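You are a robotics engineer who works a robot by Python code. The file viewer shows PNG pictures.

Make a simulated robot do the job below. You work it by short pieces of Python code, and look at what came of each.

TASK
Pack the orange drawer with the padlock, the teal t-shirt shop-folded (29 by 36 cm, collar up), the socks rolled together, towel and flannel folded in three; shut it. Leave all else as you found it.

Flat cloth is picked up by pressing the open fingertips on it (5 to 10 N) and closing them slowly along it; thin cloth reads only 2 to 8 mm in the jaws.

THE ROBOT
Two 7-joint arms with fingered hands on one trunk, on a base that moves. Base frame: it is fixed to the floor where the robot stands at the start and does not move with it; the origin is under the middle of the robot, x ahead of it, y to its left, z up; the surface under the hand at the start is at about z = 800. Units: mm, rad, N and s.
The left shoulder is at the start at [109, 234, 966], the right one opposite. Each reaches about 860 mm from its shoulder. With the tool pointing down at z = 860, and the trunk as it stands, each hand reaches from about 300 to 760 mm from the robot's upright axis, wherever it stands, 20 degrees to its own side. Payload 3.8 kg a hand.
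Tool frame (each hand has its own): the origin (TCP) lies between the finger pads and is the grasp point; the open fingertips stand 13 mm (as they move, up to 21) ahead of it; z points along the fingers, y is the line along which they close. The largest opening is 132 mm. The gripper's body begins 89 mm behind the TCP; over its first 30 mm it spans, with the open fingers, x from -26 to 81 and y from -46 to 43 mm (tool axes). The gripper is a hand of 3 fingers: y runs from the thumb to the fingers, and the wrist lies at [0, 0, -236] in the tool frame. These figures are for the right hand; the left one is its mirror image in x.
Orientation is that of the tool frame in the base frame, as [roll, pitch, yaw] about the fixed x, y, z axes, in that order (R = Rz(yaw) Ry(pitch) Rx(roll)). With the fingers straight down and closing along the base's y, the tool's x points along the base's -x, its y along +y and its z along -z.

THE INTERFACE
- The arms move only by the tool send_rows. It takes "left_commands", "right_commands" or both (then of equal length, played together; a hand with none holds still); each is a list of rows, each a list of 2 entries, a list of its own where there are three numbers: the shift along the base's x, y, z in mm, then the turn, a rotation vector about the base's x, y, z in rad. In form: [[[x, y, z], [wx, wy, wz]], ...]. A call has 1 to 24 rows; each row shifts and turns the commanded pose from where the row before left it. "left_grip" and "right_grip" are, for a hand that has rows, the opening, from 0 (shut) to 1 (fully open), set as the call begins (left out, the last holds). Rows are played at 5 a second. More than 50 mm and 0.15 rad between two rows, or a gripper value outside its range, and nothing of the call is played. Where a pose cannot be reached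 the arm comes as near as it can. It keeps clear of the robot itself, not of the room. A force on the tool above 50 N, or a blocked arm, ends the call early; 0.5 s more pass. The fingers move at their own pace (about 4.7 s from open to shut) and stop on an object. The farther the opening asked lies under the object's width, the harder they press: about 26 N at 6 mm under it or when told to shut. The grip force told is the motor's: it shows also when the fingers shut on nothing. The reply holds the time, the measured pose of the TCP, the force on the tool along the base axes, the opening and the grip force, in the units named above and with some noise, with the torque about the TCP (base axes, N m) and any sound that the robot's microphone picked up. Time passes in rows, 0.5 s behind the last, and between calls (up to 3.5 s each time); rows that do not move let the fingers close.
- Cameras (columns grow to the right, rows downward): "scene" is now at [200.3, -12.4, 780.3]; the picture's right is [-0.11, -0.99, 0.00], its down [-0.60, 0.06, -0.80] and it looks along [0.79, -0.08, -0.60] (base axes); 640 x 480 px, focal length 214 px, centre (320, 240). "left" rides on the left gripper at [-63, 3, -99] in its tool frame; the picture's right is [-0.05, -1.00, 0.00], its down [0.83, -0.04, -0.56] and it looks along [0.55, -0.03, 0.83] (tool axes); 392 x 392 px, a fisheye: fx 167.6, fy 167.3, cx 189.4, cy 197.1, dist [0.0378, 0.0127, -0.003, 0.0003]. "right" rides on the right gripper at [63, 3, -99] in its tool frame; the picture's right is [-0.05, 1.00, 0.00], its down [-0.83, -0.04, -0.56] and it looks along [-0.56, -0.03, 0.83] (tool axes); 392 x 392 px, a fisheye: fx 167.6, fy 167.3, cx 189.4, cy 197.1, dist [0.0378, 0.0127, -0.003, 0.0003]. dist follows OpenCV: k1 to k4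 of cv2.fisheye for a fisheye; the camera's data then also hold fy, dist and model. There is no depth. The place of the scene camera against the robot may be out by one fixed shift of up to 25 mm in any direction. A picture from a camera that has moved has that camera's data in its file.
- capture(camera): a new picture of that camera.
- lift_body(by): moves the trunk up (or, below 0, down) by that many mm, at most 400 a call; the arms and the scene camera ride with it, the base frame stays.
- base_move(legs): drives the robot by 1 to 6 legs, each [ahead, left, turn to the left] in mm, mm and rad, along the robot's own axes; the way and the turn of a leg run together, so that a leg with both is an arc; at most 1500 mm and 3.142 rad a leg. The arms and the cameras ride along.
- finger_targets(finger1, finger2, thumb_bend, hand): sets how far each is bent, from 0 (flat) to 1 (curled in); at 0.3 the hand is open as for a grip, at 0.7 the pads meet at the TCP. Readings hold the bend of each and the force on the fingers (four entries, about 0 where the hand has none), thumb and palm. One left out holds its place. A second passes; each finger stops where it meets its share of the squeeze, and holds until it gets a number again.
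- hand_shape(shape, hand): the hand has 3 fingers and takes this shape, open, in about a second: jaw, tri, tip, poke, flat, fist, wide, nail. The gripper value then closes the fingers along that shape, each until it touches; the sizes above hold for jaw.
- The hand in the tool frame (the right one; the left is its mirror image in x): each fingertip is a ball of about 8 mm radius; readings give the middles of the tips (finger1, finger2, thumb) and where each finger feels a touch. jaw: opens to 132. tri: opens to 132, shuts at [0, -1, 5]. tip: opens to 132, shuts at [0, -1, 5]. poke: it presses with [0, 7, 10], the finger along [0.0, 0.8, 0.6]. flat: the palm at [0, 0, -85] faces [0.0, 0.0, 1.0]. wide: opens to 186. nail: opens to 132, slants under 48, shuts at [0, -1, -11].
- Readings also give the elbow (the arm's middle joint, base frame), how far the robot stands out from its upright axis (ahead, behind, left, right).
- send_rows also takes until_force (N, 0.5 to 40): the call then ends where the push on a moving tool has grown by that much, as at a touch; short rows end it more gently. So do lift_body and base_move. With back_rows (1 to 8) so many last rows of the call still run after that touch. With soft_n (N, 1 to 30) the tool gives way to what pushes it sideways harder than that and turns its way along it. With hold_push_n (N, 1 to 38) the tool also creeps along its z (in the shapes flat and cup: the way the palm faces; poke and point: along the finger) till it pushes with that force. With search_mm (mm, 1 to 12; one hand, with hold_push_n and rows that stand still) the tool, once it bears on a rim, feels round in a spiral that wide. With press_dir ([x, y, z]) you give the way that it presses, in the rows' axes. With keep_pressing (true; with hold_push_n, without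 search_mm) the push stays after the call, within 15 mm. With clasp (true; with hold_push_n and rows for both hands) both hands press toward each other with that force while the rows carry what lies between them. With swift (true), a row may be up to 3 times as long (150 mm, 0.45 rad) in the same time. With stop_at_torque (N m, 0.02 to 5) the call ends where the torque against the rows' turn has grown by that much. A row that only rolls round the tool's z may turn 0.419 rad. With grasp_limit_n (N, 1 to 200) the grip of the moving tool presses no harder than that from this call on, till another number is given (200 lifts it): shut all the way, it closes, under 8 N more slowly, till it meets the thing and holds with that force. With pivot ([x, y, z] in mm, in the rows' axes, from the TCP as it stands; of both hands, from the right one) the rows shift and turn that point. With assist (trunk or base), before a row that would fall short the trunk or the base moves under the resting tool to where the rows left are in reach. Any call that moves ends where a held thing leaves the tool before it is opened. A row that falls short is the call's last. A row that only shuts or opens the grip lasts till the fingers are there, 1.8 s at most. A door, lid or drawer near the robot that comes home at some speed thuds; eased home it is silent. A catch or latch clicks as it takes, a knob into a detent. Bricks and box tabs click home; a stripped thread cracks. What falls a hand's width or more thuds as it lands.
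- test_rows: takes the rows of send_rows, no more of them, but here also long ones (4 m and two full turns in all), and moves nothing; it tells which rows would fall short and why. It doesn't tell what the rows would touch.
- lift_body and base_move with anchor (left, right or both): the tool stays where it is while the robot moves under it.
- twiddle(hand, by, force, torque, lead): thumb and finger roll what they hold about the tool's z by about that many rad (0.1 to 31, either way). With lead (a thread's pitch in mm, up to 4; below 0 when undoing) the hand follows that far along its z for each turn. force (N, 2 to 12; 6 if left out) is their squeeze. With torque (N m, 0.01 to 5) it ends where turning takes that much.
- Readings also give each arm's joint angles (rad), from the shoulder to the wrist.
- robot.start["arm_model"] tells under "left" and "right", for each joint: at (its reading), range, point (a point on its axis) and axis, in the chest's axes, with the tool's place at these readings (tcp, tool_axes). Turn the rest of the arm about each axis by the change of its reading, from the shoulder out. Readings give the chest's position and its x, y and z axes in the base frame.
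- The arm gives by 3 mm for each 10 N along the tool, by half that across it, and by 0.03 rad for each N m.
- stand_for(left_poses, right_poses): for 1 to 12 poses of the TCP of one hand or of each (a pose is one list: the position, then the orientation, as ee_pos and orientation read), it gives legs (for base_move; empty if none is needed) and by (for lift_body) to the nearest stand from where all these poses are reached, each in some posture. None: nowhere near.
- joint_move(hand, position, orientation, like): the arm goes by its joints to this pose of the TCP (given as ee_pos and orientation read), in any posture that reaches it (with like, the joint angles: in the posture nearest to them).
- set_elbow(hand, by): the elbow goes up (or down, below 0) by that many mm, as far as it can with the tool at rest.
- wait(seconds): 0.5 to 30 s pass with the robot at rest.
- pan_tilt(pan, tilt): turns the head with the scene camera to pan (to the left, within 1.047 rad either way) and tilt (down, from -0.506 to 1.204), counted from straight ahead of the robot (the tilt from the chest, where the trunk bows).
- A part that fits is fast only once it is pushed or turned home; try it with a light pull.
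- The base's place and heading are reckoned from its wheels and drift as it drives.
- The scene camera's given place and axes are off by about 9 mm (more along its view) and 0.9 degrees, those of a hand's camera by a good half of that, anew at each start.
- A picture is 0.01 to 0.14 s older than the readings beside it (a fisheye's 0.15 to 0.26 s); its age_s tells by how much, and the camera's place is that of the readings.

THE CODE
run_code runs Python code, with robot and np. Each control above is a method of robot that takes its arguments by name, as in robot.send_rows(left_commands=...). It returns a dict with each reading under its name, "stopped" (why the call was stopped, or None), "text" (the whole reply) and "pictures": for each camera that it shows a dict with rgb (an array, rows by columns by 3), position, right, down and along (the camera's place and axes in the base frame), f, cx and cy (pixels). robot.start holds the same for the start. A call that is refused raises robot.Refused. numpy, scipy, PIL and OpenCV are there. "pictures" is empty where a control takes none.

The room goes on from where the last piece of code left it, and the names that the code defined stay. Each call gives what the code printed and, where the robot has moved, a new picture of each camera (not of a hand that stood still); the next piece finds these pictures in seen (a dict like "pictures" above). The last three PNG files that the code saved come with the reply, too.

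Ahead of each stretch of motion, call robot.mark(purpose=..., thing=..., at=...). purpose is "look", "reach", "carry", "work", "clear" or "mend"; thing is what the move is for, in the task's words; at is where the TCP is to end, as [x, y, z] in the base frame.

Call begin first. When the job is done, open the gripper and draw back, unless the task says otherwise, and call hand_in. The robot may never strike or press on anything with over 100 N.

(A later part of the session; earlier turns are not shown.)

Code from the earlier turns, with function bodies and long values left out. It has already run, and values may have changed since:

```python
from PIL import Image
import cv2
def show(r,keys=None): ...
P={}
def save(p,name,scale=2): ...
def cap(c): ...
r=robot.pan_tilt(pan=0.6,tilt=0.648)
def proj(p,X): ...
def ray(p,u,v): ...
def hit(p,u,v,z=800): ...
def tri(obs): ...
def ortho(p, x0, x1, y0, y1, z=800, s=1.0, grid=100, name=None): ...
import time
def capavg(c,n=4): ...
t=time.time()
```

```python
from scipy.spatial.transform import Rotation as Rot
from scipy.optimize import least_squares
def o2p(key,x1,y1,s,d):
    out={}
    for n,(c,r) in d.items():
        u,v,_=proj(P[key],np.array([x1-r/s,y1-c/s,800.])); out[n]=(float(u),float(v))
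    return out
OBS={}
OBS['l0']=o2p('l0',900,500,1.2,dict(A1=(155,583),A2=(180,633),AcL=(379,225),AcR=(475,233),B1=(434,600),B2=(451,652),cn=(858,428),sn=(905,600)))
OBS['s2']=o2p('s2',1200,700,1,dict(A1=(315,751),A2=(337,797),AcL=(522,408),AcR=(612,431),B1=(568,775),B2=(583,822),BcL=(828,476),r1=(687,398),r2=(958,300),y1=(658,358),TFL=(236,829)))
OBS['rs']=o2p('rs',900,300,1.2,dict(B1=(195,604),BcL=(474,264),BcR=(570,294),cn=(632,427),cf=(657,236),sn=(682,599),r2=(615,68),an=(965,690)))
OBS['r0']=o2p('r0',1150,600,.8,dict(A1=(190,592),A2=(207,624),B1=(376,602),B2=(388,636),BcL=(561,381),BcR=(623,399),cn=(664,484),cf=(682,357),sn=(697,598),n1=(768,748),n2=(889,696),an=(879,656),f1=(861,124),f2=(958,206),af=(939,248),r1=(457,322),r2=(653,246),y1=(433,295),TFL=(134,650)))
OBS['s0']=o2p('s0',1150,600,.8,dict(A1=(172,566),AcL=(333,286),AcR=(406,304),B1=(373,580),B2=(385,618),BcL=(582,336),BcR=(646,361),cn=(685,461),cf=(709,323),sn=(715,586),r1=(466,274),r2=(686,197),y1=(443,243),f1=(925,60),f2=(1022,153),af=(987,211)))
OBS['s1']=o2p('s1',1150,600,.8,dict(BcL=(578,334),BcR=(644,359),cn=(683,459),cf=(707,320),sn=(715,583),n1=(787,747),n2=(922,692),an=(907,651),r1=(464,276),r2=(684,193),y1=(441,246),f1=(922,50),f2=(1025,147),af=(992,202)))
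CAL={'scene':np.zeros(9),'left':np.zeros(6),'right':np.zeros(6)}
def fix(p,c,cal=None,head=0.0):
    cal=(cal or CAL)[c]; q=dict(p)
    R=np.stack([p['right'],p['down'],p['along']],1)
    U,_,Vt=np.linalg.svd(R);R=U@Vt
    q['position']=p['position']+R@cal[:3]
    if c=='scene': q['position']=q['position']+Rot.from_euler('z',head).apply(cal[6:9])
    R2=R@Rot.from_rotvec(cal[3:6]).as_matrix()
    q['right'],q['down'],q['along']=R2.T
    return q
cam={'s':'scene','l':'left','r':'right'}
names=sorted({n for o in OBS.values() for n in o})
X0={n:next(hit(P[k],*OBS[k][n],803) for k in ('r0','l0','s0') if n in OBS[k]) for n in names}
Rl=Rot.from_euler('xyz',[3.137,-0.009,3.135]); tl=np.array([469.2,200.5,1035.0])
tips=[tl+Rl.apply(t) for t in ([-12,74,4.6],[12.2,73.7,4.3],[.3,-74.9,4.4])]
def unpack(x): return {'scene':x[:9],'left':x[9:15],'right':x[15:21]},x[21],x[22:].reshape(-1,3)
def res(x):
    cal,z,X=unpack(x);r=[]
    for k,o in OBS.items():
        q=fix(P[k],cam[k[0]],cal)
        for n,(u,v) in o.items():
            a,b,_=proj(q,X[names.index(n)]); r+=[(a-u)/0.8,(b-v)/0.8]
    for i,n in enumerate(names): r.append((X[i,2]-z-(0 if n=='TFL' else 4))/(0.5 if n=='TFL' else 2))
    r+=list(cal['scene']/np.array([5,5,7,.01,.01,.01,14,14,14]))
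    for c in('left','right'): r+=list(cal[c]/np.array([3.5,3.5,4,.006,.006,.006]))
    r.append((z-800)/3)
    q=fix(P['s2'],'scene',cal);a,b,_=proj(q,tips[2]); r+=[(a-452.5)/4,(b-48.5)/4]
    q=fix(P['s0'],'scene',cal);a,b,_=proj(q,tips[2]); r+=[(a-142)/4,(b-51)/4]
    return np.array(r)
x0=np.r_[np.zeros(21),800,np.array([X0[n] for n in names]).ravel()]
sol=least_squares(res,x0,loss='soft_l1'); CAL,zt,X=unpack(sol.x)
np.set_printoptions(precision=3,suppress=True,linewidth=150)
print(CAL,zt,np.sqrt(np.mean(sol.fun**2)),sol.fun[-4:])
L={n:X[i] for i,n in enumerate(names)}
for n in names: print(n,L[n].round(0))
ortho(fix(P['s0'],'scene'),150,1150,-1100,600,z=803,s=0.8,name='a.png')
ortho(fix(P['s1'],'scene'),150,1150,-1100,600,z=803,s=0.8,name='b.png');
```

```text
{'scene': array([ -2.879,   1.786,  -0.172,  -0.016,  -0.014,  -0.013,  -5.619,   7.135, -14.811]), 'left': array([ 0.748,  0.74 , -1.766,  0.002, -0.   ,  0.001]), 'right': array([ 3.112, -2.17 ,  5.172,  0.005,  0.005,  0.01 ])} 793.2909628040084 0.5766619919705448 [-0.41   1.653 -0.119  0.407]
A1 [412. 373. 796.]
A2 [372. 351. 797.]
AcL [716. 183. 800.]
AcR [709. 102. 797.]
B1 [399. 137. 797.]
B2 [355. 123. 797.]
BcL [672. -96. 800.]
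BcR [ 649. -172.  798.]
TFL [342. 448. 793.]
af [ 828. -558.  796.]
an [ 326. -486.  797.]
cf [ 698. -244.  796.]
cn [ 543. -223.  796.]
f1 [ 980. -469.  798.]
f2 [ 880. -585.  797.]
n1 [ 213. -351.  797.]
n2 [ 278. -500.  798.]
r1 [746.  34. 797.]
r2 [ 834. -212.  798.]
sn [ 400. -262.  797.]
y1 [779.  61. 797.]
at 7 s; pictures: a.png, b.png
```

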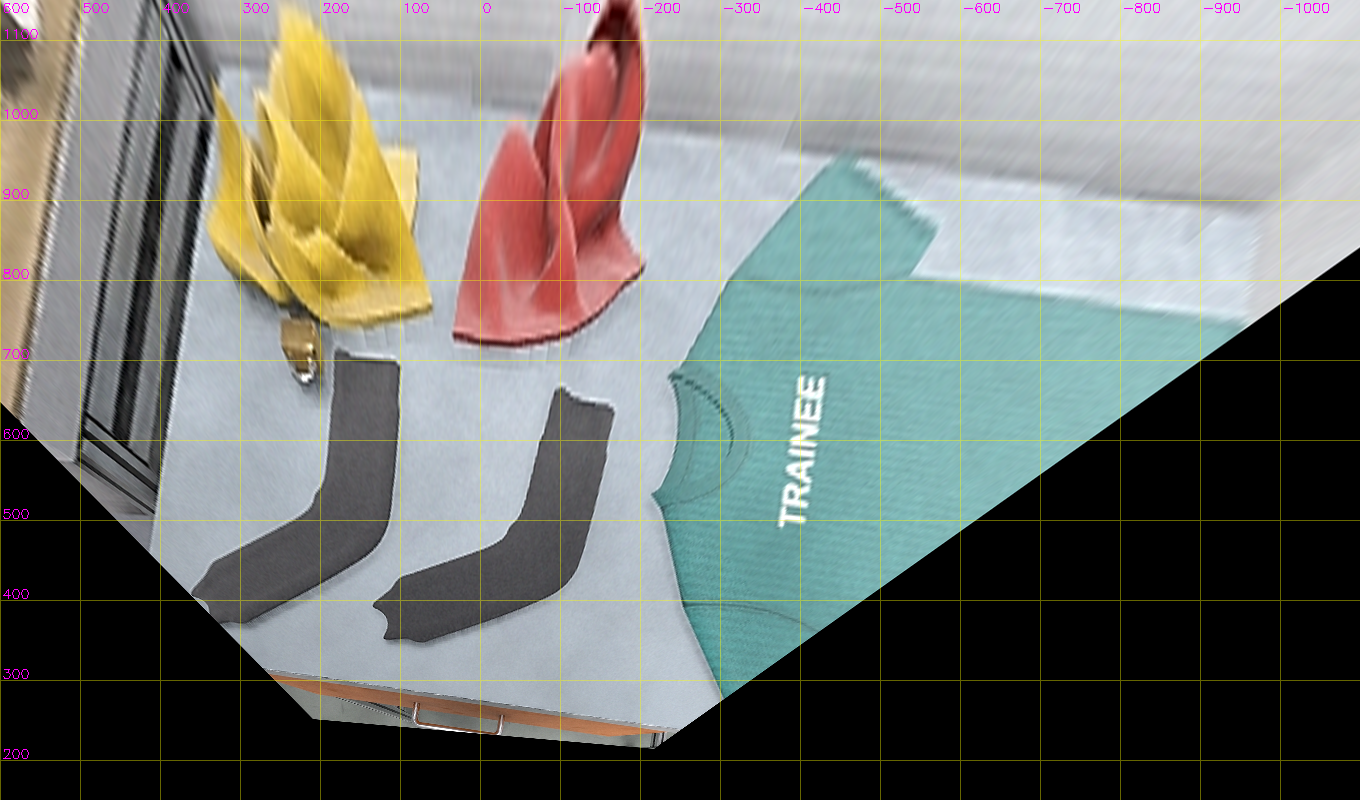

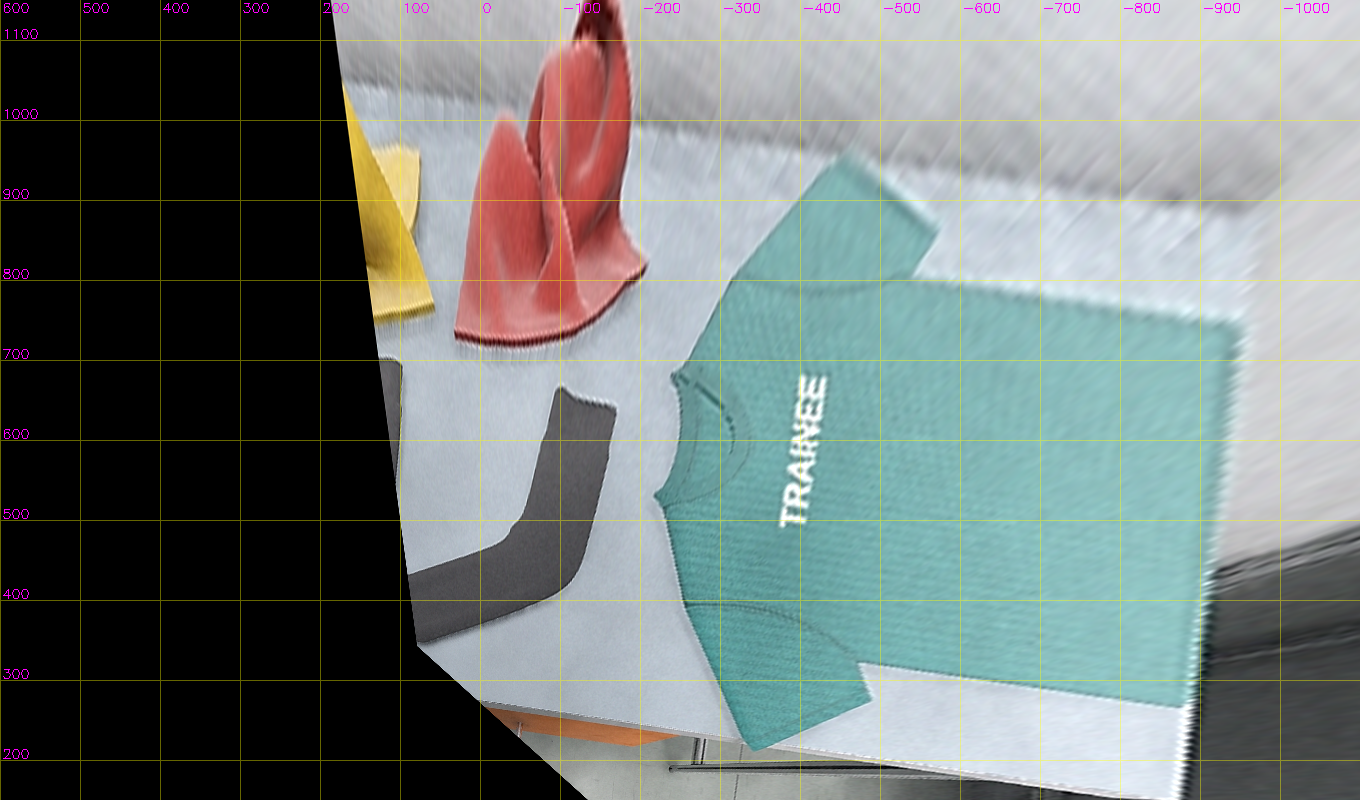

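```python
def crop(p,u0,u1,v0,v1,s,name,step=20):
    im=cv2.resize(p['rgb'][v0:v1,u0:u1],None,fx=s,fy=s,interpolation=cv2.INTER_CUBIC)
    im=np.ascontiguousarray(im)
    if step:
        for u in range((u0//step+1)*step,u1,step):
            c=int((u-u0+.5)*s);cv2.line(im,(c,0),(c,8),(255,0,255),1);cv2.putText(im,str(u),(c-10,20),0,0.4,(255,0,255),1)
        for v in range((v0//step+1)*step,v1,step):
            c=int((v-v0+.5)*s);cv2.line(im,(0,c),(8,c),(255,0,255),1);cv2.putText(im,str(v),(10,c+4),0,0.4,(255,0,255),1)
    Image.fromarray(im).save(name)
crop(P['l0'],130,360,170,392,5,'a.png')
crop(P['s0'],160,400,120,220,6,'b.png')
crop(P['s2'],350,640,130,240,5,'c.png')
```

```text
at 7 s; pictures: a.png, b.png, c.png
```

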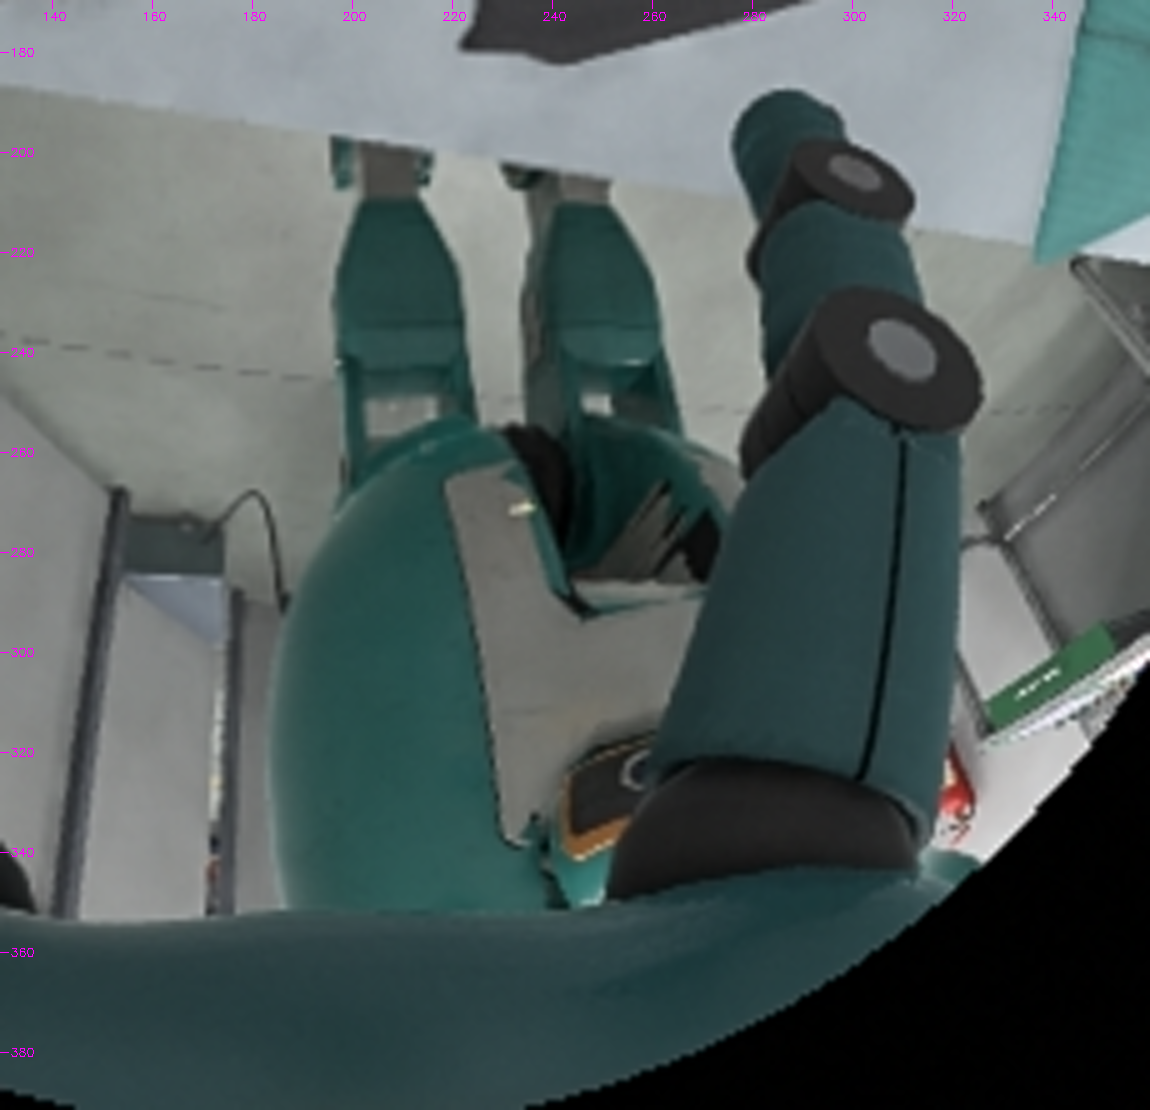

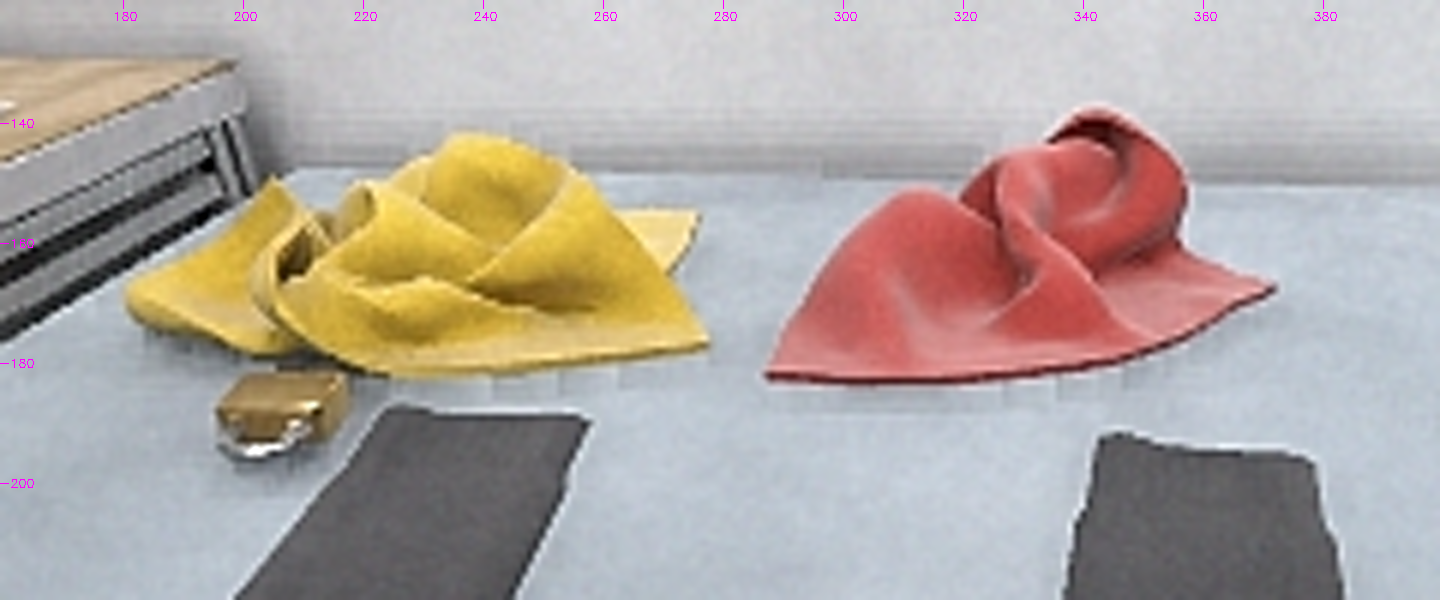

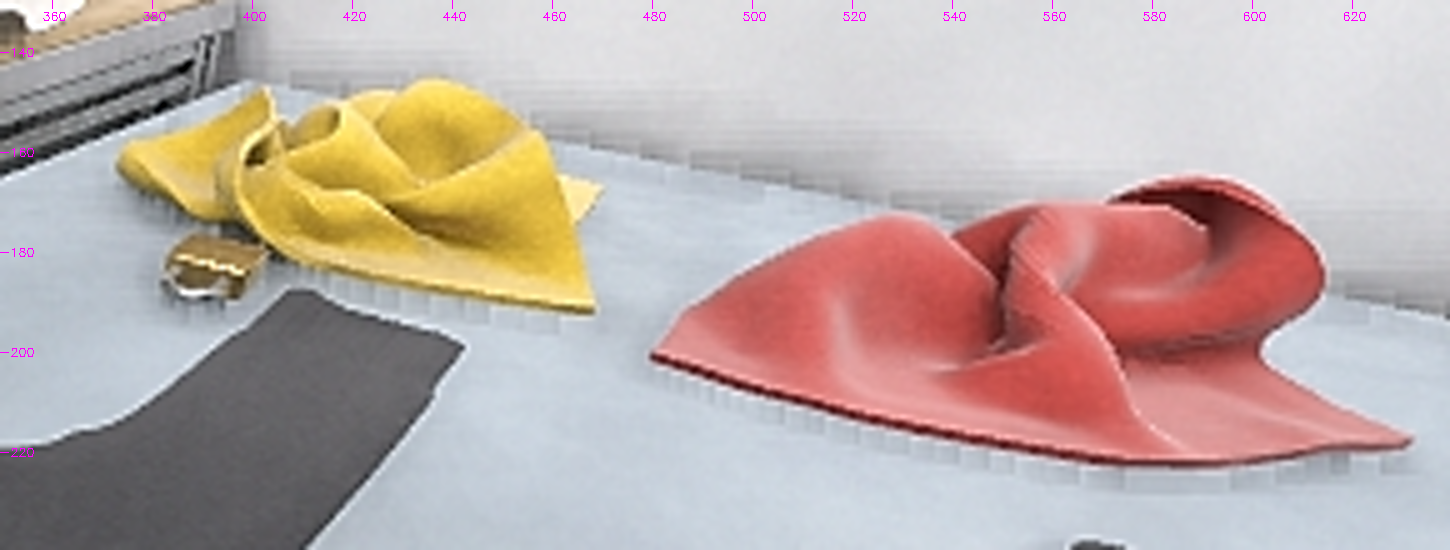

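```python
ss,s0,s1,s2=[fix(P[k],'scene') for k in('ss','s0','s1','s2')]
print('post R',tri([(ss,380,240),(s0,348,432),(s1,246,450)]))
print('post L',tri([(ss,78,232),(s0,210,422),(s2,334,384)]))
print('corner R',tri([(ss,388,308),(s0,347,476)]))
print('corner L',tri([(s0,197,470),(s2,320,410)]))
ZT=796
E=[hit(s0,0,383,ZT),hit(s0,320,404,ZT),hit(s0,639,427,ZT),hit(s2,206,224,ZT),hit(s1,570,183,ZT)]
print(np.array(E))
r0=fix(P['r0'],'right');l0=fix(P['l0'],'left')
crop(P['ss'],0,640,0,480,2,'a.png',40)
crop(P['s0'],0,640,360,480,2,'b.png',40)
print(robot.test_rows(right_commands=[[[200,0,-300],[0,0,0]],[[50,0,0],[0,0,0]],[[50,0,0],[0,0,0]]])['text'])
print(robot.stand_for(right_poses=[[750,-100,810,3.14,0,3.14]])['text'])
```

```text
post R (array([273.343, -39.29 , 699.508]), [0.5683053948295225, 0.579832530737592, 0.7615230521667412])
post L (array([295.606, 119.19 , 696.663]), [2.1846654044296763, 0.3970547585451884, 2.5717100128200086])
corner R (array([240.371, -32.493, 692.854]), [0.2392090219948953, 0.23920902199482577])
corner L (array([258.063, 118.356, 702.747]), [1.1650262968658, 1.1650262968658616])
[[ 316.805  278.927  796.   ]
 [ 276.231   -7.572  796.   ]
 [ 239.318 -258.638  796.   ]
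 [ 344.902  439.457  796.   ]
 [ 148.919 -895.51   796.   ]]
right hand would fall short: row 2, 3 (row 2: the arm is stretched; short by 21.0 mm and 0.0 rad; the last pose is in reach with the trunk moved by -100.0 mm; with assist the robot looks for a place from which the rows are in reach)
right fingertips at the last pose, as now bent (base frame): [[689.0, -112.0, 809.0], [713.0, -113.0, 809.0], [700.0, -261.0, 810.0]]
legs: [[150.0, 0.0, 0.0], [0.0, 0.0, 0.262]]
by: -100.0
at 7 s; pictures: scene, a.png, b.png
```

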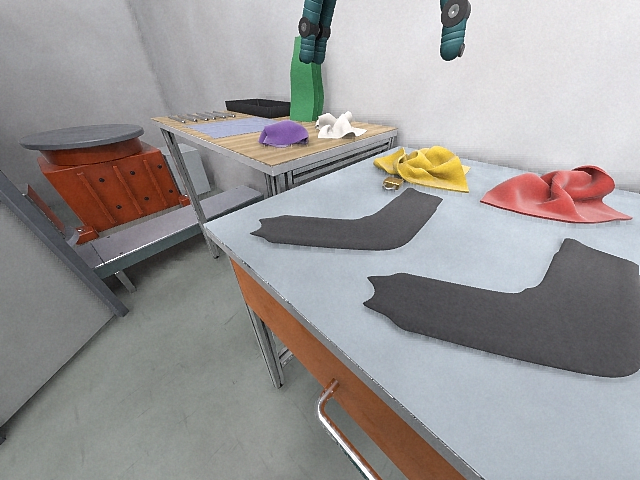

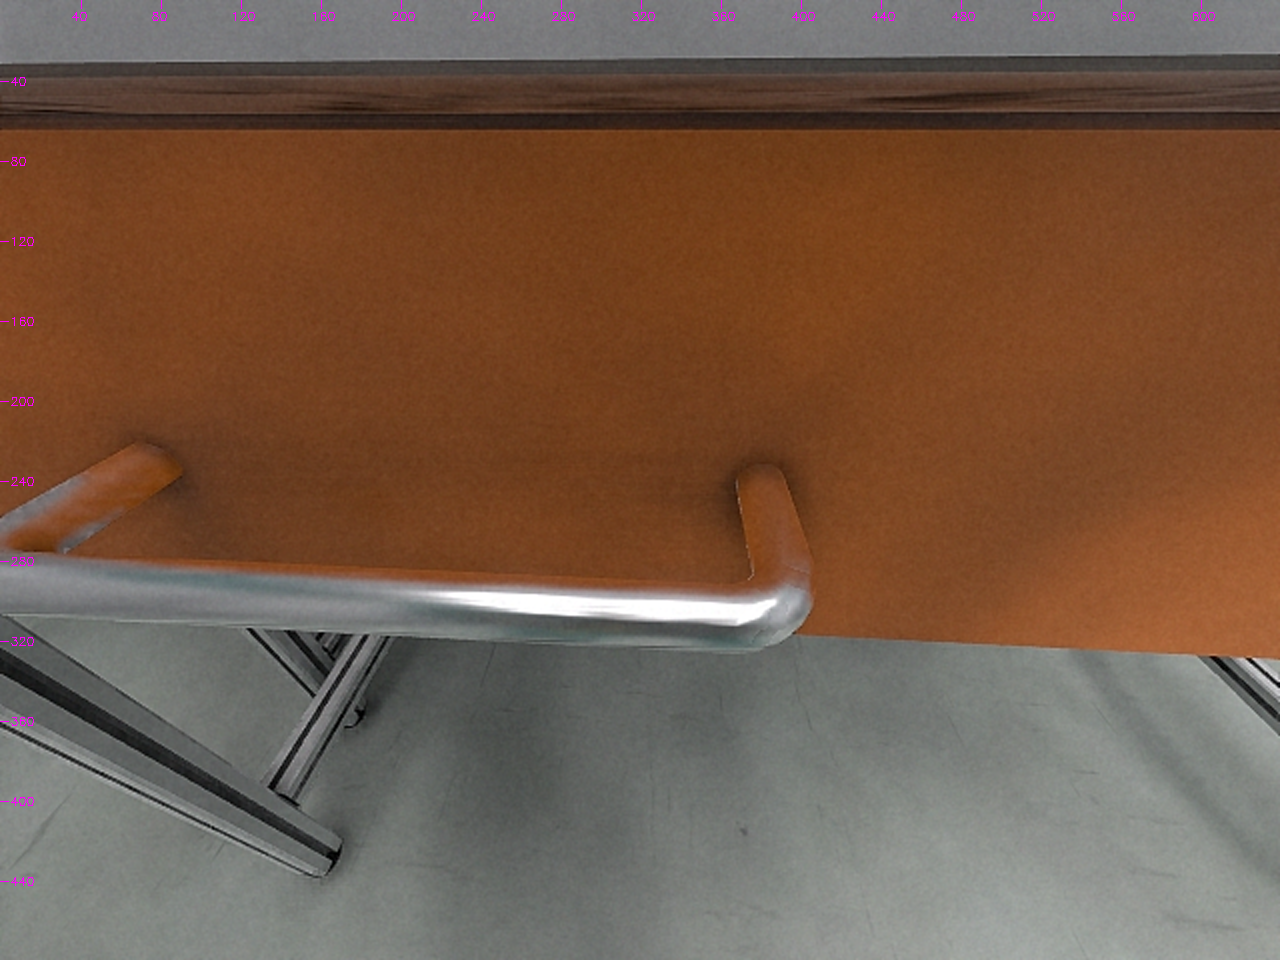

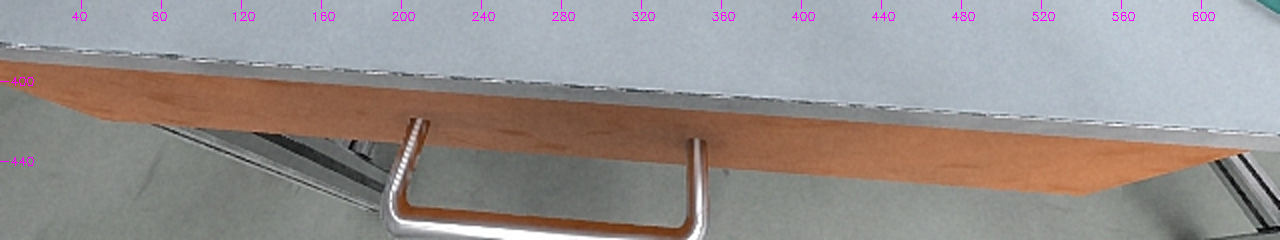

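```python
def hity(p,u,v,y):
    d=ray(p,u,v); t=(y-p['position'][1])/d[1]; return p['position']+t*d
for n,(u,v,y) in dict(panelbot=(258,286,-3),cam=(258,326,-3),kneeR=(248,238,-110),kneeL=(210,238,95),hipR=(262,262,-110),toeR=(246,205,-90)).items():
    print(n,hity(l0,u,v,y).round(0))
print('kneeR',tri([(l0,248,209),(r0,207,22)]),'kneeL',tri([(l0,208,209),(r0,254,28)]))
ls=fix(P['ls'],'left');crop(P['ls'],120,360,260,392,5,'a.png')
crop(P['r0'],160,320,0,100,6,'b.png')
# table frame
TF={'a':-0.142,'o':np.array([341.,447.,0.])}
def T2B(p): return TF['o']+Rot.from_euler('z',TF['a']).apply(np.asarray(p,float))
def B2T(p): return Rot.from_euler('z',-TF['a']).apply(np.asarray(p,float)-TF['o'])
def hitu(p,u,v,U=0):
    a=B2T(p['position']);d=Rot.from_euler('z',-TF['a']).apply(ray(p,u,v));return a+d*(U-a[0])/d[0]
print('drawer',hitu(s0,625,434),hitu(s0,545,457),hitu(s0,52,419),hitu(s2,230,256),hitu(s2,245,302),hitu(ss,320,64),hitu(ss,500,322))
for n in names: print(n,B2T(L[n]).round(0))
print('hem',B2T(hit(s1,515,170,800)),B2T(hit(s1,382,137,800)),'table',B2T(hit(s1,570,183,796)),B2T(hit(s1,362,131,796)),B2T(hit(s0,207,148,796)))
print('robot',B2T([2.5,-2.9,0]))
```

```text
panelbot [113.  -3. 940.]
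cam [  54.   -3. 1039.]
kneeR [ -61. -110.  597.]
kneeL [  4.  95. 656.]
hipR [  -9. -110.  778.]
toeR [ 72. -90. 502.]
kneeR (array([ 50.701, -97.243, 517.441]), [7.830374793719263, 7.830374793719235]) kneeL (array([ 45.427,  93.168, 501.492]), [4.810353241893507, 4.810353241893433])
drawer [   0.    -724.011  770.911] [   0.    -730.506  653.329] [   0.    -110.139  661.503] [ -0.    -94.398 774.051] [  0.    -88.943 641.986] [   0.    -461.085  766.197] [   0.    -576.657  638.541]
A1 [ 81. -63. 796.]
A2 [ 44. -91. 797.]
AcL [ 409. -209.  800.]
AcR [ 413. -289.  797.]
B1 [ 101. -298.  797.]
B2 [  60. -319.  797.]
BcL [ 404. -491.  800.]
BcR [ 392. -569.  798.]
TFL [  1.   1. 793.]
af [ 624. -926.  796.]
an [ 117. -926.  797.]
cf [ 451. -634.  796.]
cn [ 295. -634.  796.]
f1 [ 762. -817.  798.]
f2 [ 680. -945.  797.]
n1 [ -14. -808.  797.]
n2 [  72. -946.  798.]
r1 [ 459. -351.  797.]
r2 [ 581. -583.  798.]
sn [ 159. -694.  797.]
y1 [ 488. -320.  797.]
hem [  114.769 -1331.388   800.   ] [  603.975 -1312.009   800.   ] table [   -0.152 -1356.181   796.   ] [  756.091 -1337.226   796.   ] [755.159   1.774 796.   ]
robot [-271.422 -493.277    0.   ]
at 7 s; pictures: a.png, b.png
```

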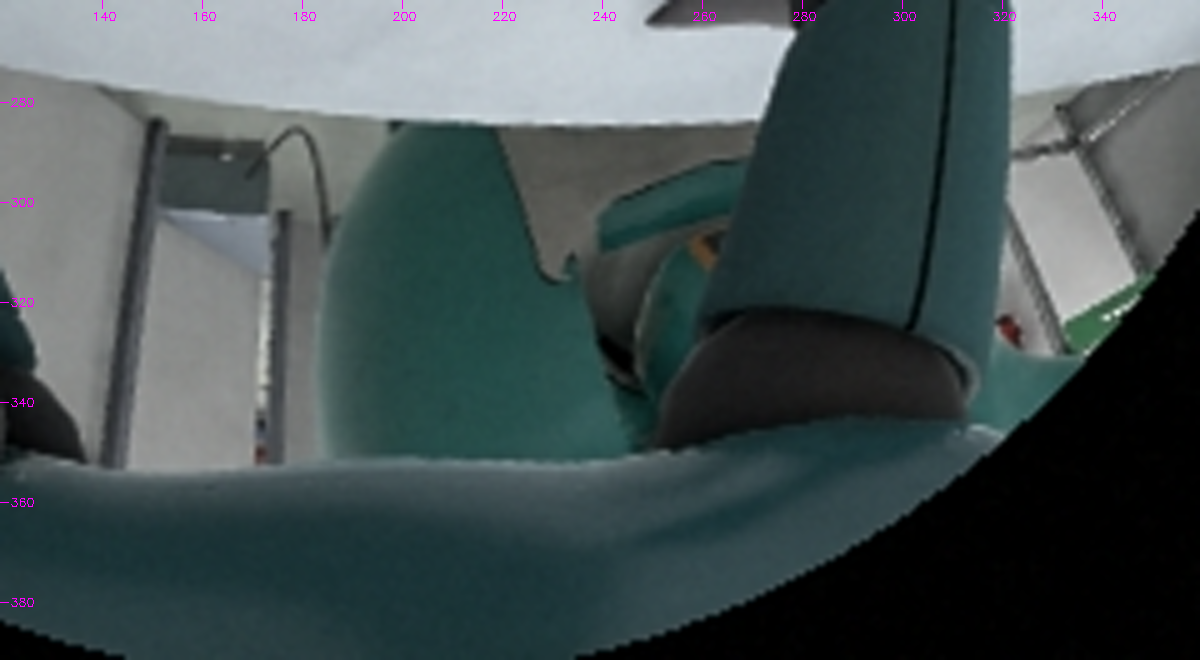

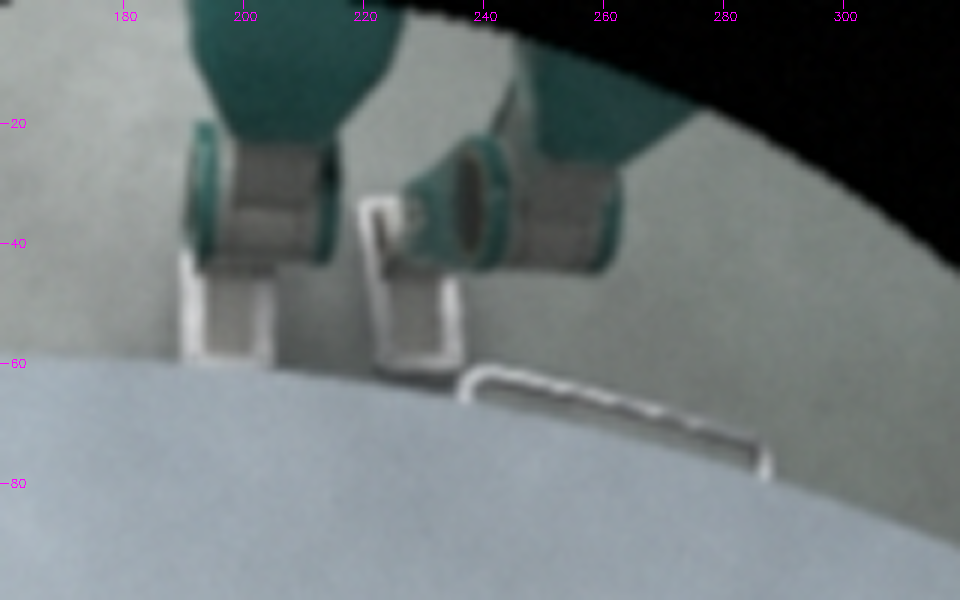

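```python
ZT=796.
def toT(p):
    q=dict(p);R=Rot.from_euler('z',-TF['a'])
    q['position']=B2T(p['position'])
    for k in('right','down','along'): q[k]=R.apply(p[k])
    return q
S={}
def upd(r):
    for k,v in r.items():
        if k not in('pictures',): S[k]=v
    return r
upd(r)
def head(): return S['robot x, y, heading'][2]
def look(c,n=3): return toT(fix(capavg(c,n),c,head=head()))
def pose(h):
    return B2T(S[h+'_ee_pos']),Rot.from_euler('z',-TF['a'])*Rot.from_euler('xyz',S[h+'_orientation'])
def rob():
    x,y,a=S['robot x, y, heading'];p=B2T([x,y,0]);return np.array([p[0],p[1],a-TF['a']])
R0=Rot.from_matrix(np.diag([-1.,1,-1]))
def ori(yaw=0,tilt=0,tdir=0):
    # fingers point down, leaning by tilt toward the heading tdir (table frame)
    ax=np.array([np.sin(tdir),-np.cos(tdir),0])
    return Rot.from_rotvec(ax*tilt)*Rot.from_euler('z',yaw)*R0
ortho(toT(l0),0,480,-650,0,z=800,s=2,grid=50,name='a.png')
ortho(toT(r0),0,480,-650,0,z=800,s=2,grid=50,name='b.png')
ortho(toT(s0),0,480,-650,0,z=800,s=2,grid=50,name='c.png');
print(S['text'])
```

```text
time: 6.6
left_ee_pos: [467.6, 200.4, 1037.2]
left_orientation: [3.137, -0.004, 3.135]
left_wrist_force: [0.0, 0.0, -0.1]
left_wrist_torque: [-0.01, 0.0, 0.0]
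left_width: 131.8
left_gripper_force: 0.1
left_shape: jaw
left_bend: [0.3, 0.3, 0.3]
left_finger forces: [0.1, 0.0, 0.1, 0.0, 0.1, 0.1]
left_fingertips: [[-12.0, 74.0, 4.6], [12.2, 73.7, 4.3], [0.3, -74.9, 4.4]]
left_joint angles: [1.466, 1.028, -0.981, 1.707, -1.511, 1.784, -0.579]
left_elbow: [285.8, 428.0, 1210.8]
right_ee_pos: [400.7, -186.6, 1114.2]
right_orientation: [-3.135, 0.005, 3.135]
right_wrist_force: [0.1, -0.5, -0.6]
right_wrist_torque: [0.1, 0.01, 0.0]
right_width: 131.8
right_gripper_force: 0.0
right_shape: jaw
right_bend: [0.3, 0.3, 0.3]
right_finger forces: [0.1, 0.0, 0.0, 0.0, 0.0, 0.1]
right_fingertips: [[11.9, 73.9, 4.7], [-12.5, 73.0, 4.8], [-0.1, -75.5, 3.8]]
right_joint angles: [1.583, 1.107, -0.894, 1.908, 1.829, -1.887, -0.358]
right_elbow: [273.1, -438.2, 1251.9]
trunk travel left (down, up): [-481.0, 1.0]
robot x, y, heading: [2.3, -2.9, 0.003]
stands out: [550.0, 280.0, 500.0, 510.0]
chest position: [-17.2, 0.2, 1182.9]
chest axes: [[0.9922, 0.0, -0.1244], [0.0, 1.0, 0.0], [0.1244, 0.0, 0.9922]]
head pan, tilt: [0.599, 0.648]
at 7 s; pictures: a.png, b.png, c.png
```

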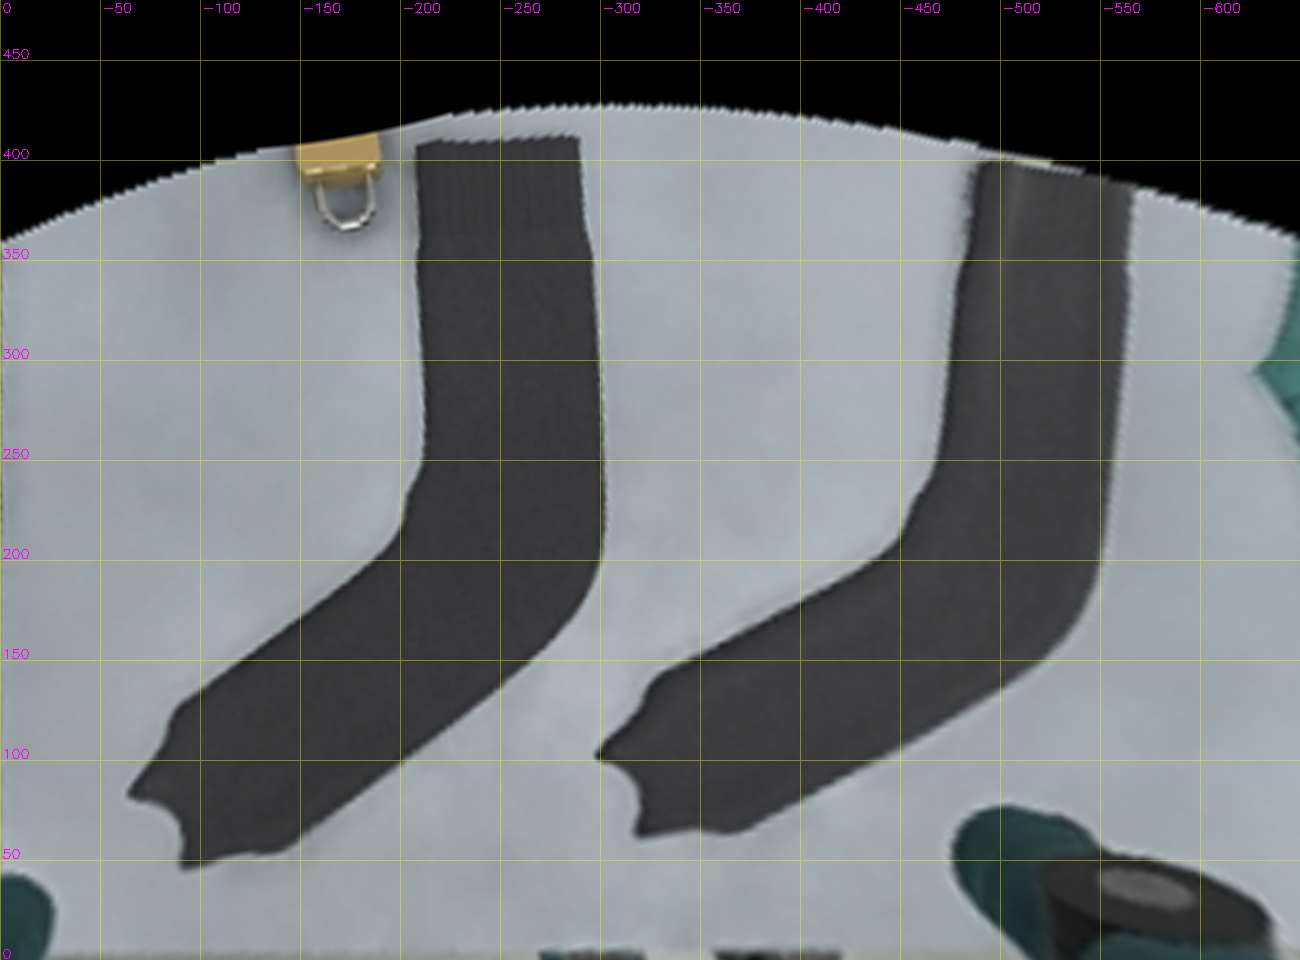

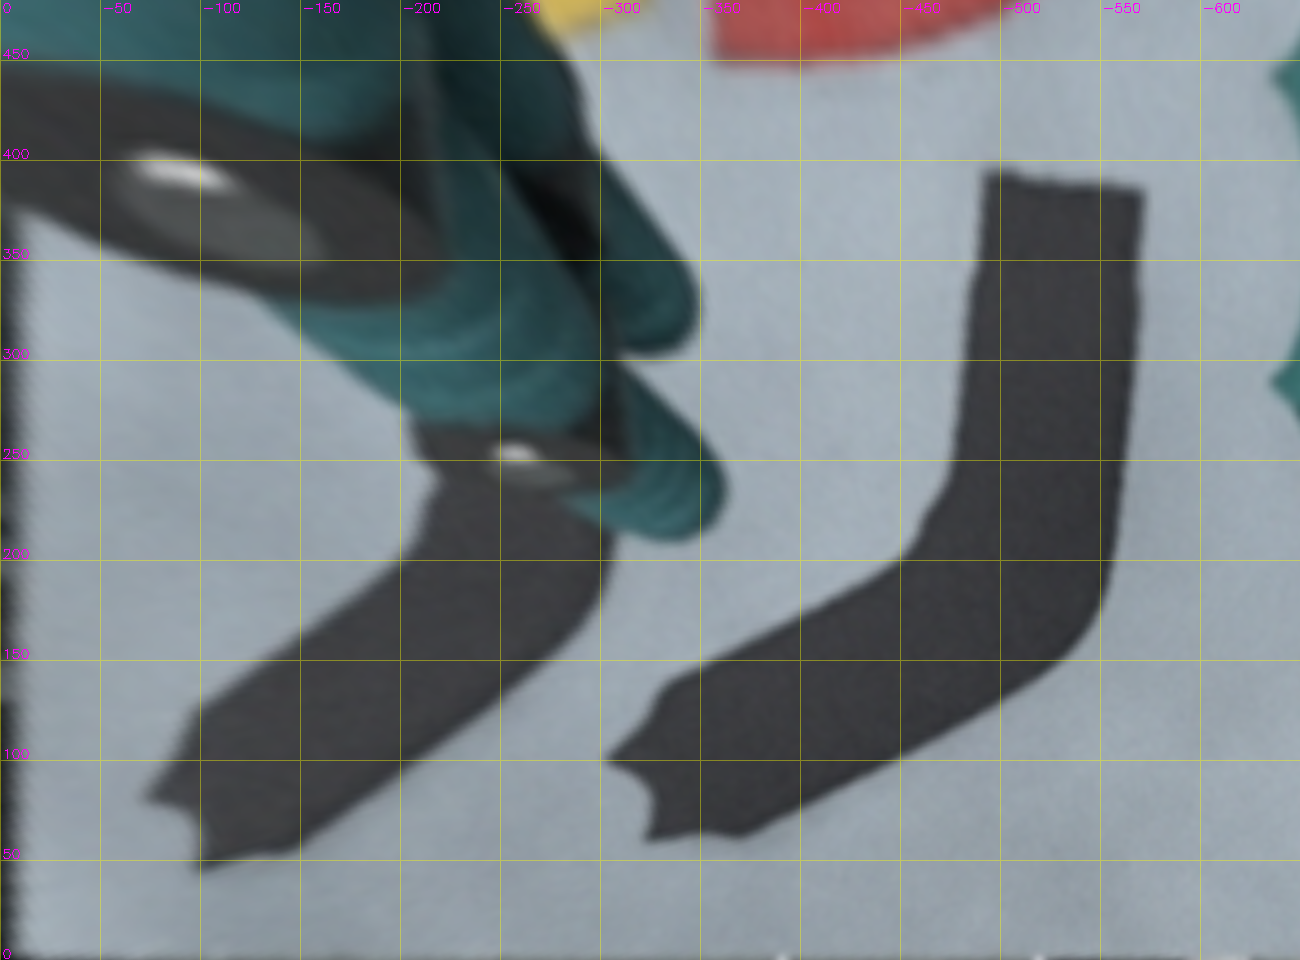

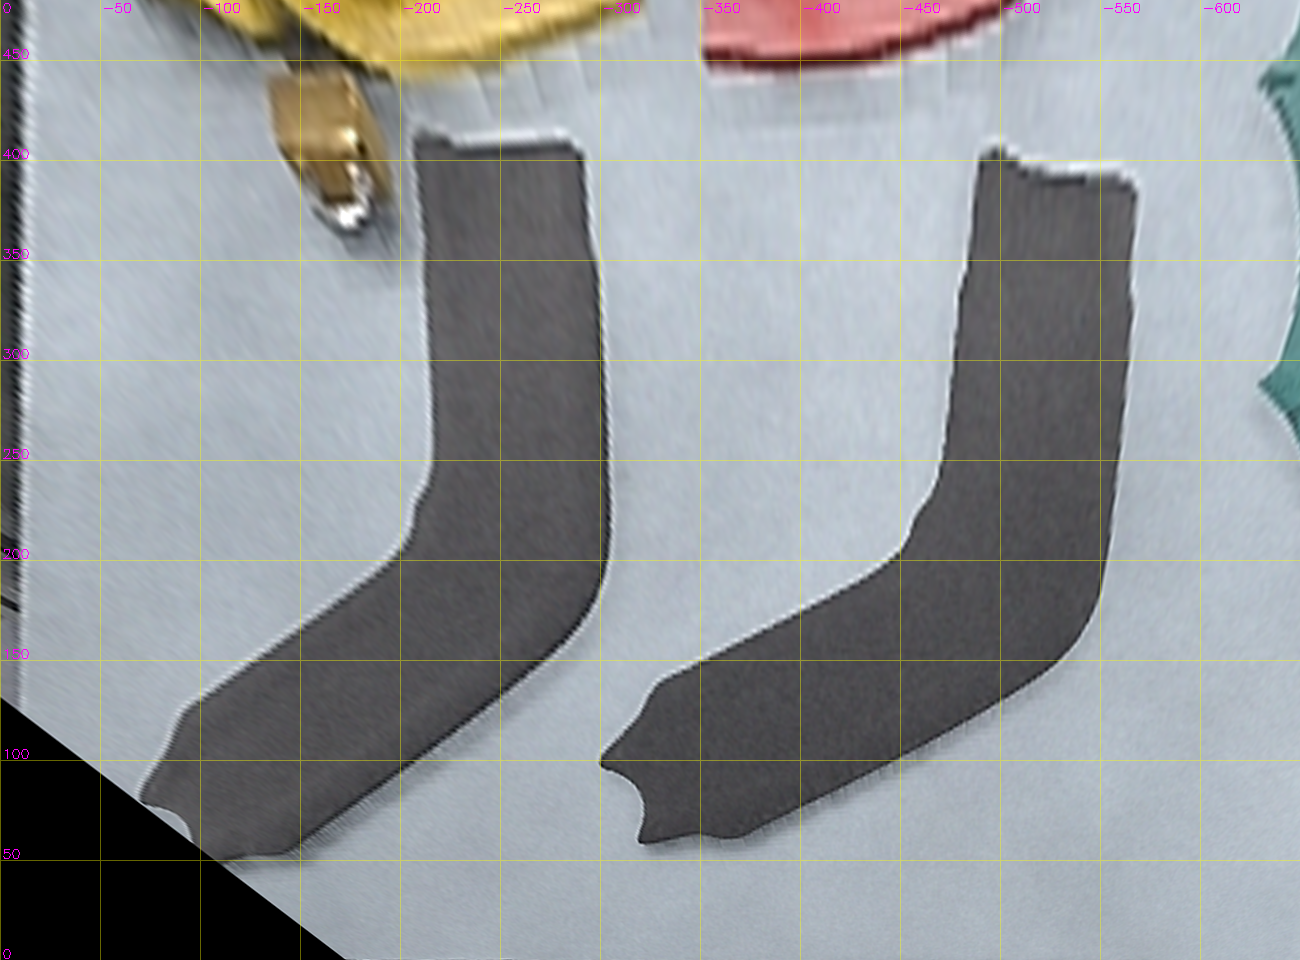

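```python
from scipy.interpolate import PchipInterpolator
from scipy.spatial.transform import Slerp, RotationSpline
RzT=lambda: Rot.from_euler('z',TF['a'])
def plan(W,step=35,astep=0.12,ease=True,nmin=1,start=None):
    hs=list(W);n=len(W[hs[0]])
    Ps={};Rs={}
    for h in hs:
        p0,r0_=(start or {}).get(h) or pose(h);ps=[p0];rs=[r0_]
        for w in W[h]:
            p,rr=w if isinstance(w,tuple) else (w,None)
            ps.append(ps[-1] if p is None else np.array(p,float));rs.append(rs[-1] if rr is None else rr)
        Ps[h]=np.array(ps);Rs[h]=Rot.concatenate(rs)
    d=[max(max(np.linalg.norm(Ps[h][i+1]-Ps[h][i])/step,(Rs[h][i+1]*Rs[h][i].inv()).magnitude()/astep) for h in hs)+1e-3 for i in range(n)]
    t=np.r_[0,np.cumsum(d)]
    N=max(nmin,int(np.ceil(t[-1]+(1.5 if ease and t[-1]>2 else 0))))
    while True:
        w=np.ones(N)
        if ease and N>=5: w[0]=w[-1]=.4;w[1]=w[-2]=.85
        tt=np.r_[0,np.cumsum(w)]/w.sum()*t[-1];tt[-1]=t[-1]
        rows={};ok=True
        for h in hs:
            pp=PchipInterpolator(t,Ps[h])(tt) if n>1 else Ps[h][0]+np.outer(tt/t[-1],Ps[h][1]-Ps[h][0])
            rr=Slerp(t,Rs[h])(tt)
            dp=RzT().apply(np.diff(pp,axis=0));dw=RzT().apply((rr[1:]*rr[:-1].inv()).as_rotvec())
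            if np.linalg.norm(dp,axis=1).max()>min(49,step*1.3) or np.linalg.norm(dw,axis=1).max()>0.147: ok=False
            rows[h]=[[a.tolist(),b.tolist()] for a,b in zip(dp,dw)]
        if ok: return rows
        N+=1
def brief(hs=('left','right')):
    for h in hs:
        p,R=pose(h);z=R.apply([0,0,1]);y=R.apply([0,1,0])
        print(h[0].upper(),'p',p.round(1),'z',z.round(2),'y',y.round(2),'w',S[h+'_width'],'gf',S[h+'_gripper_force'],'F',S[h+'_wrist_force'],'ff',S[h+'_finger forces'],'q',np.round(S[h+'_joint angles'],2))
    print('t',S['time'],'rob',rob().round(3),'stopped',S['stopped'],[l for l in S['text'].split('\n') if not(l.startswith(('left_','right_','time','trunk','robot x','stands','chest','head')))])
def send(rows,lg=None,rg=None,quiet=False,**kw):
    N=len(next(iter(rows.values())));k=int(np.ceil(N/24));m=int(np.ceil(N/k))
    for i in range(0,N,m):
        a={h+'_commands':v[i:i+m] for h,v in rows.items()}
        if lg is not None and 'left' in rows: a['left_grip']=lg
        if rg is not None and 'right' in rows: a['right_grip']=rg
        r=upd(robot.send_rows(**a,**kw))
        if r['stopped']: break
    if not quiet: brief(list(rows))
    return r
def move(L=None,R=None,step=35,astep=.12,lg=None,rg=None,nmin=1,ease=True,**kw):
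    W={h:w for h,w in(('left',L),('right',R)) if w is not None}
    return send(plan(W,step,astep,ease,nmin),lg,rg,**kw)
def test(L=None,R=None,at=None):
    # long rows through the waypoints; at = (u,v,heading): as if the robot stood there
    a={}
    for h,w in(('left',L),('right',R)):
        if w is None: continue
        p0,r0_=pose(h);rows=[];pl,rl=p0,r0_
        for x in w:
            p,rr=x if isinstance(x,tuple) else (x,None)
            p=pl if p is None else np.array(p,float);rr=rl if rr is None else rr
            pl,rl=p,rr
            if at is not None:
                c=rob();Q=Rot.from_euler('z',c[2]-at[2])
                p=Q.apply(p-np.array([at[0],at[1],0]))+np.array([c[0],c[1],0]);rr=Q*rr
            rows.append([RzT().apply(p-p0).tolist(),RzT().apply((rr*r0_.inv()).as_rotvec()).tolist()]);p0,r0_=p,rr
        a[h+'_commands']=rows
    t=robot.test_rows(**a)['text'];print('\n'.join(l for l in t.split('\n') if 'fingertips at' not in l))
def mark(purpose,thing,p): robot.mark(purpose=purpose,thing=thing,at=[float(x) for x in T2B(p).round(0)])
def drive(u,v,a,**kw):
    c=rob();d=Rot.from_euler('z',-c[2]).apply([u-c[0],v-c[1],0]);da=a-c[2]
    # one arc leg whose chord is d
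    k=1 if abs(da)<1e-4 else (da/2)/np.sin(da/2)
    e=Rot.from_euler('z',-da/2).apply(d)*k
    r=upd(robot.base_move(legs=[[float(e[0]),float(e[1]),float(da)]],**kw));brief();return r
brief()
for at in([-210,-440,.1],[-210,-400,0.0]):
  for yr in (np.pi/2-.09,-np.pi/2-.09):
    test(L=[([108,-357,815],ori(.49))],R=[([349,-525,815],ori(yr))],at=at)
for at in([-210,-260,.1],[-200,-200,.1]):
  for yr in (np.pi/2+.02,-np.pi/2+.02):
    test(L=[([96,-122,815],ori(.62))],R=[([365,-250,815],ori(yr))],at=at)
```

```text
L p [ 160.2 -226.2 1037.2] z [-0.  0. -1.] y [-0.13  0.99  0.  ] w 131.8 gf 0.1 F [0.0, 0.0, -0.1] ff [0.1, 0.0, 0.1, 0.0, 0.1, 0.1] q [ 1.47  1.03 -0.98  1.71 -1.51  1.78 -0.58]
R p [ 148.8 -618.8 1114.2] z [ 0.01 -0.01 -1.  ] y [-0.13  0.99 -0.01] w 131.8 gf 0.0 F [0.1, -0.5, -0.6] ff [0.1, 0.0, 0.0, 0.0, 0.0, 0.1] q [ 1.58  1.11 -0.89  1.91  1.83 -1.89 -0.36]
t 6.6 rob [-271.62  -493.306    0.145] stopped None []
every row is in reach
every row is in reach
every row is in reach
every row is in reach
every row is in reach
every row is in reach
every row is in reach
every row is in reach
at 7 s; pictures: scene
```

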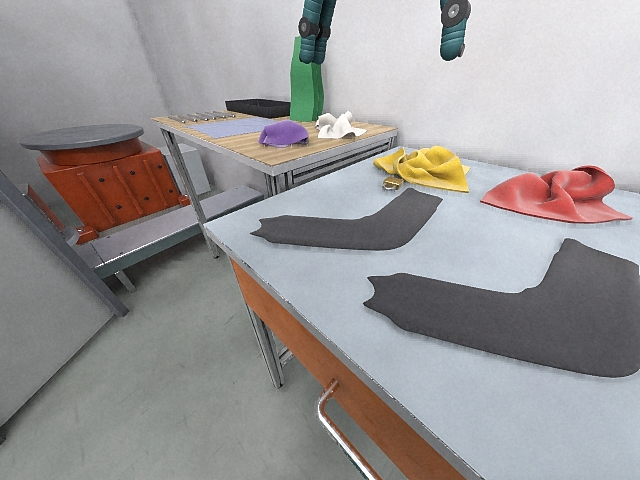

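```python
for at in([-205,-270,.05],[-205,-300,0.1],[-205,-240,0.0]):
    print(at)
    test(L=[([108,-357,815],ori(.49)),([105,-300,920],ori(.52)),([96,-122,820],ori(.62))],R=[([349,-525,815],ori(np.pi/2-.09)),([355,-440,920],ori(np.pi/2-.05)),([365,-250,820],ori(np.pi/2+.02))],at=at)
```

```text
[-205, -270, 0.05]
every row is in reach
[-205, -300, 0.1]
every row is in reach
[-205, -240, 0.0]
every row is in reach
at 7 s; pictures: scene
```

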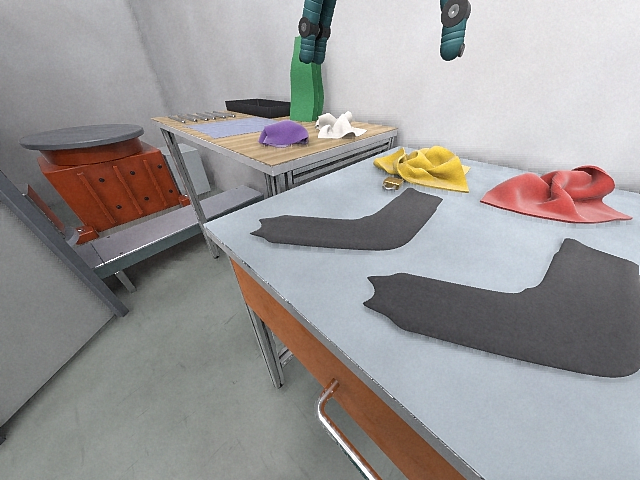

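```python
mark('reach','socks',[108,-357,900])
drive(-205,-280,0.05)
upd(robot.pan_tilt(pan=-0.05,tilt=0.75))
s=look('scene');l=look('left');rr=look('right')
ortho(s,-50,800,-750,50,z=800,s=1.3,grid=50,name='a.png')
ortho(l,-50,800,-750,50,z=800,s=1.3,grid=50,name='b.png')
ortho(rr,-50,800,-750,50,z=800,s=1.3,grid=50,name='c.png');
P['s3'],P['l3'],P['r3']=s,l,rr
```

```text
L p [ 252.   -51.8 1036.9] z [-0.01  0.01 -1.  ] y [-0.04  1.    0.01] w 131.8 gf 0.1 F [0.0, 0.2, 0.0] ff [0.0, 0.0, 0.1, 0.0, 0.0, 0.0] q [ 1.47  1.03 -0.98  1.71 -1.51  1.78 -0.58]
R p [ 203.2 -441.8 1114.2] z [ 0.01 -0.01 -1.  ] y [-0.04  1.   -0.01] w 131.8 gf 0.1 F [0.2, -0.2, -0.5] ff [0.0, 0.0, 0.1, 0.0, 0.0, 0.1] q [ 1.58  1.11 -0.89  1.91  1.83 -1.89 -0.36]
t 9.3 rob [-203.548 -274.873    0.052] stopped None []
at 11 s; pictures: scene, right, left, a.png, b.png, c.png
```

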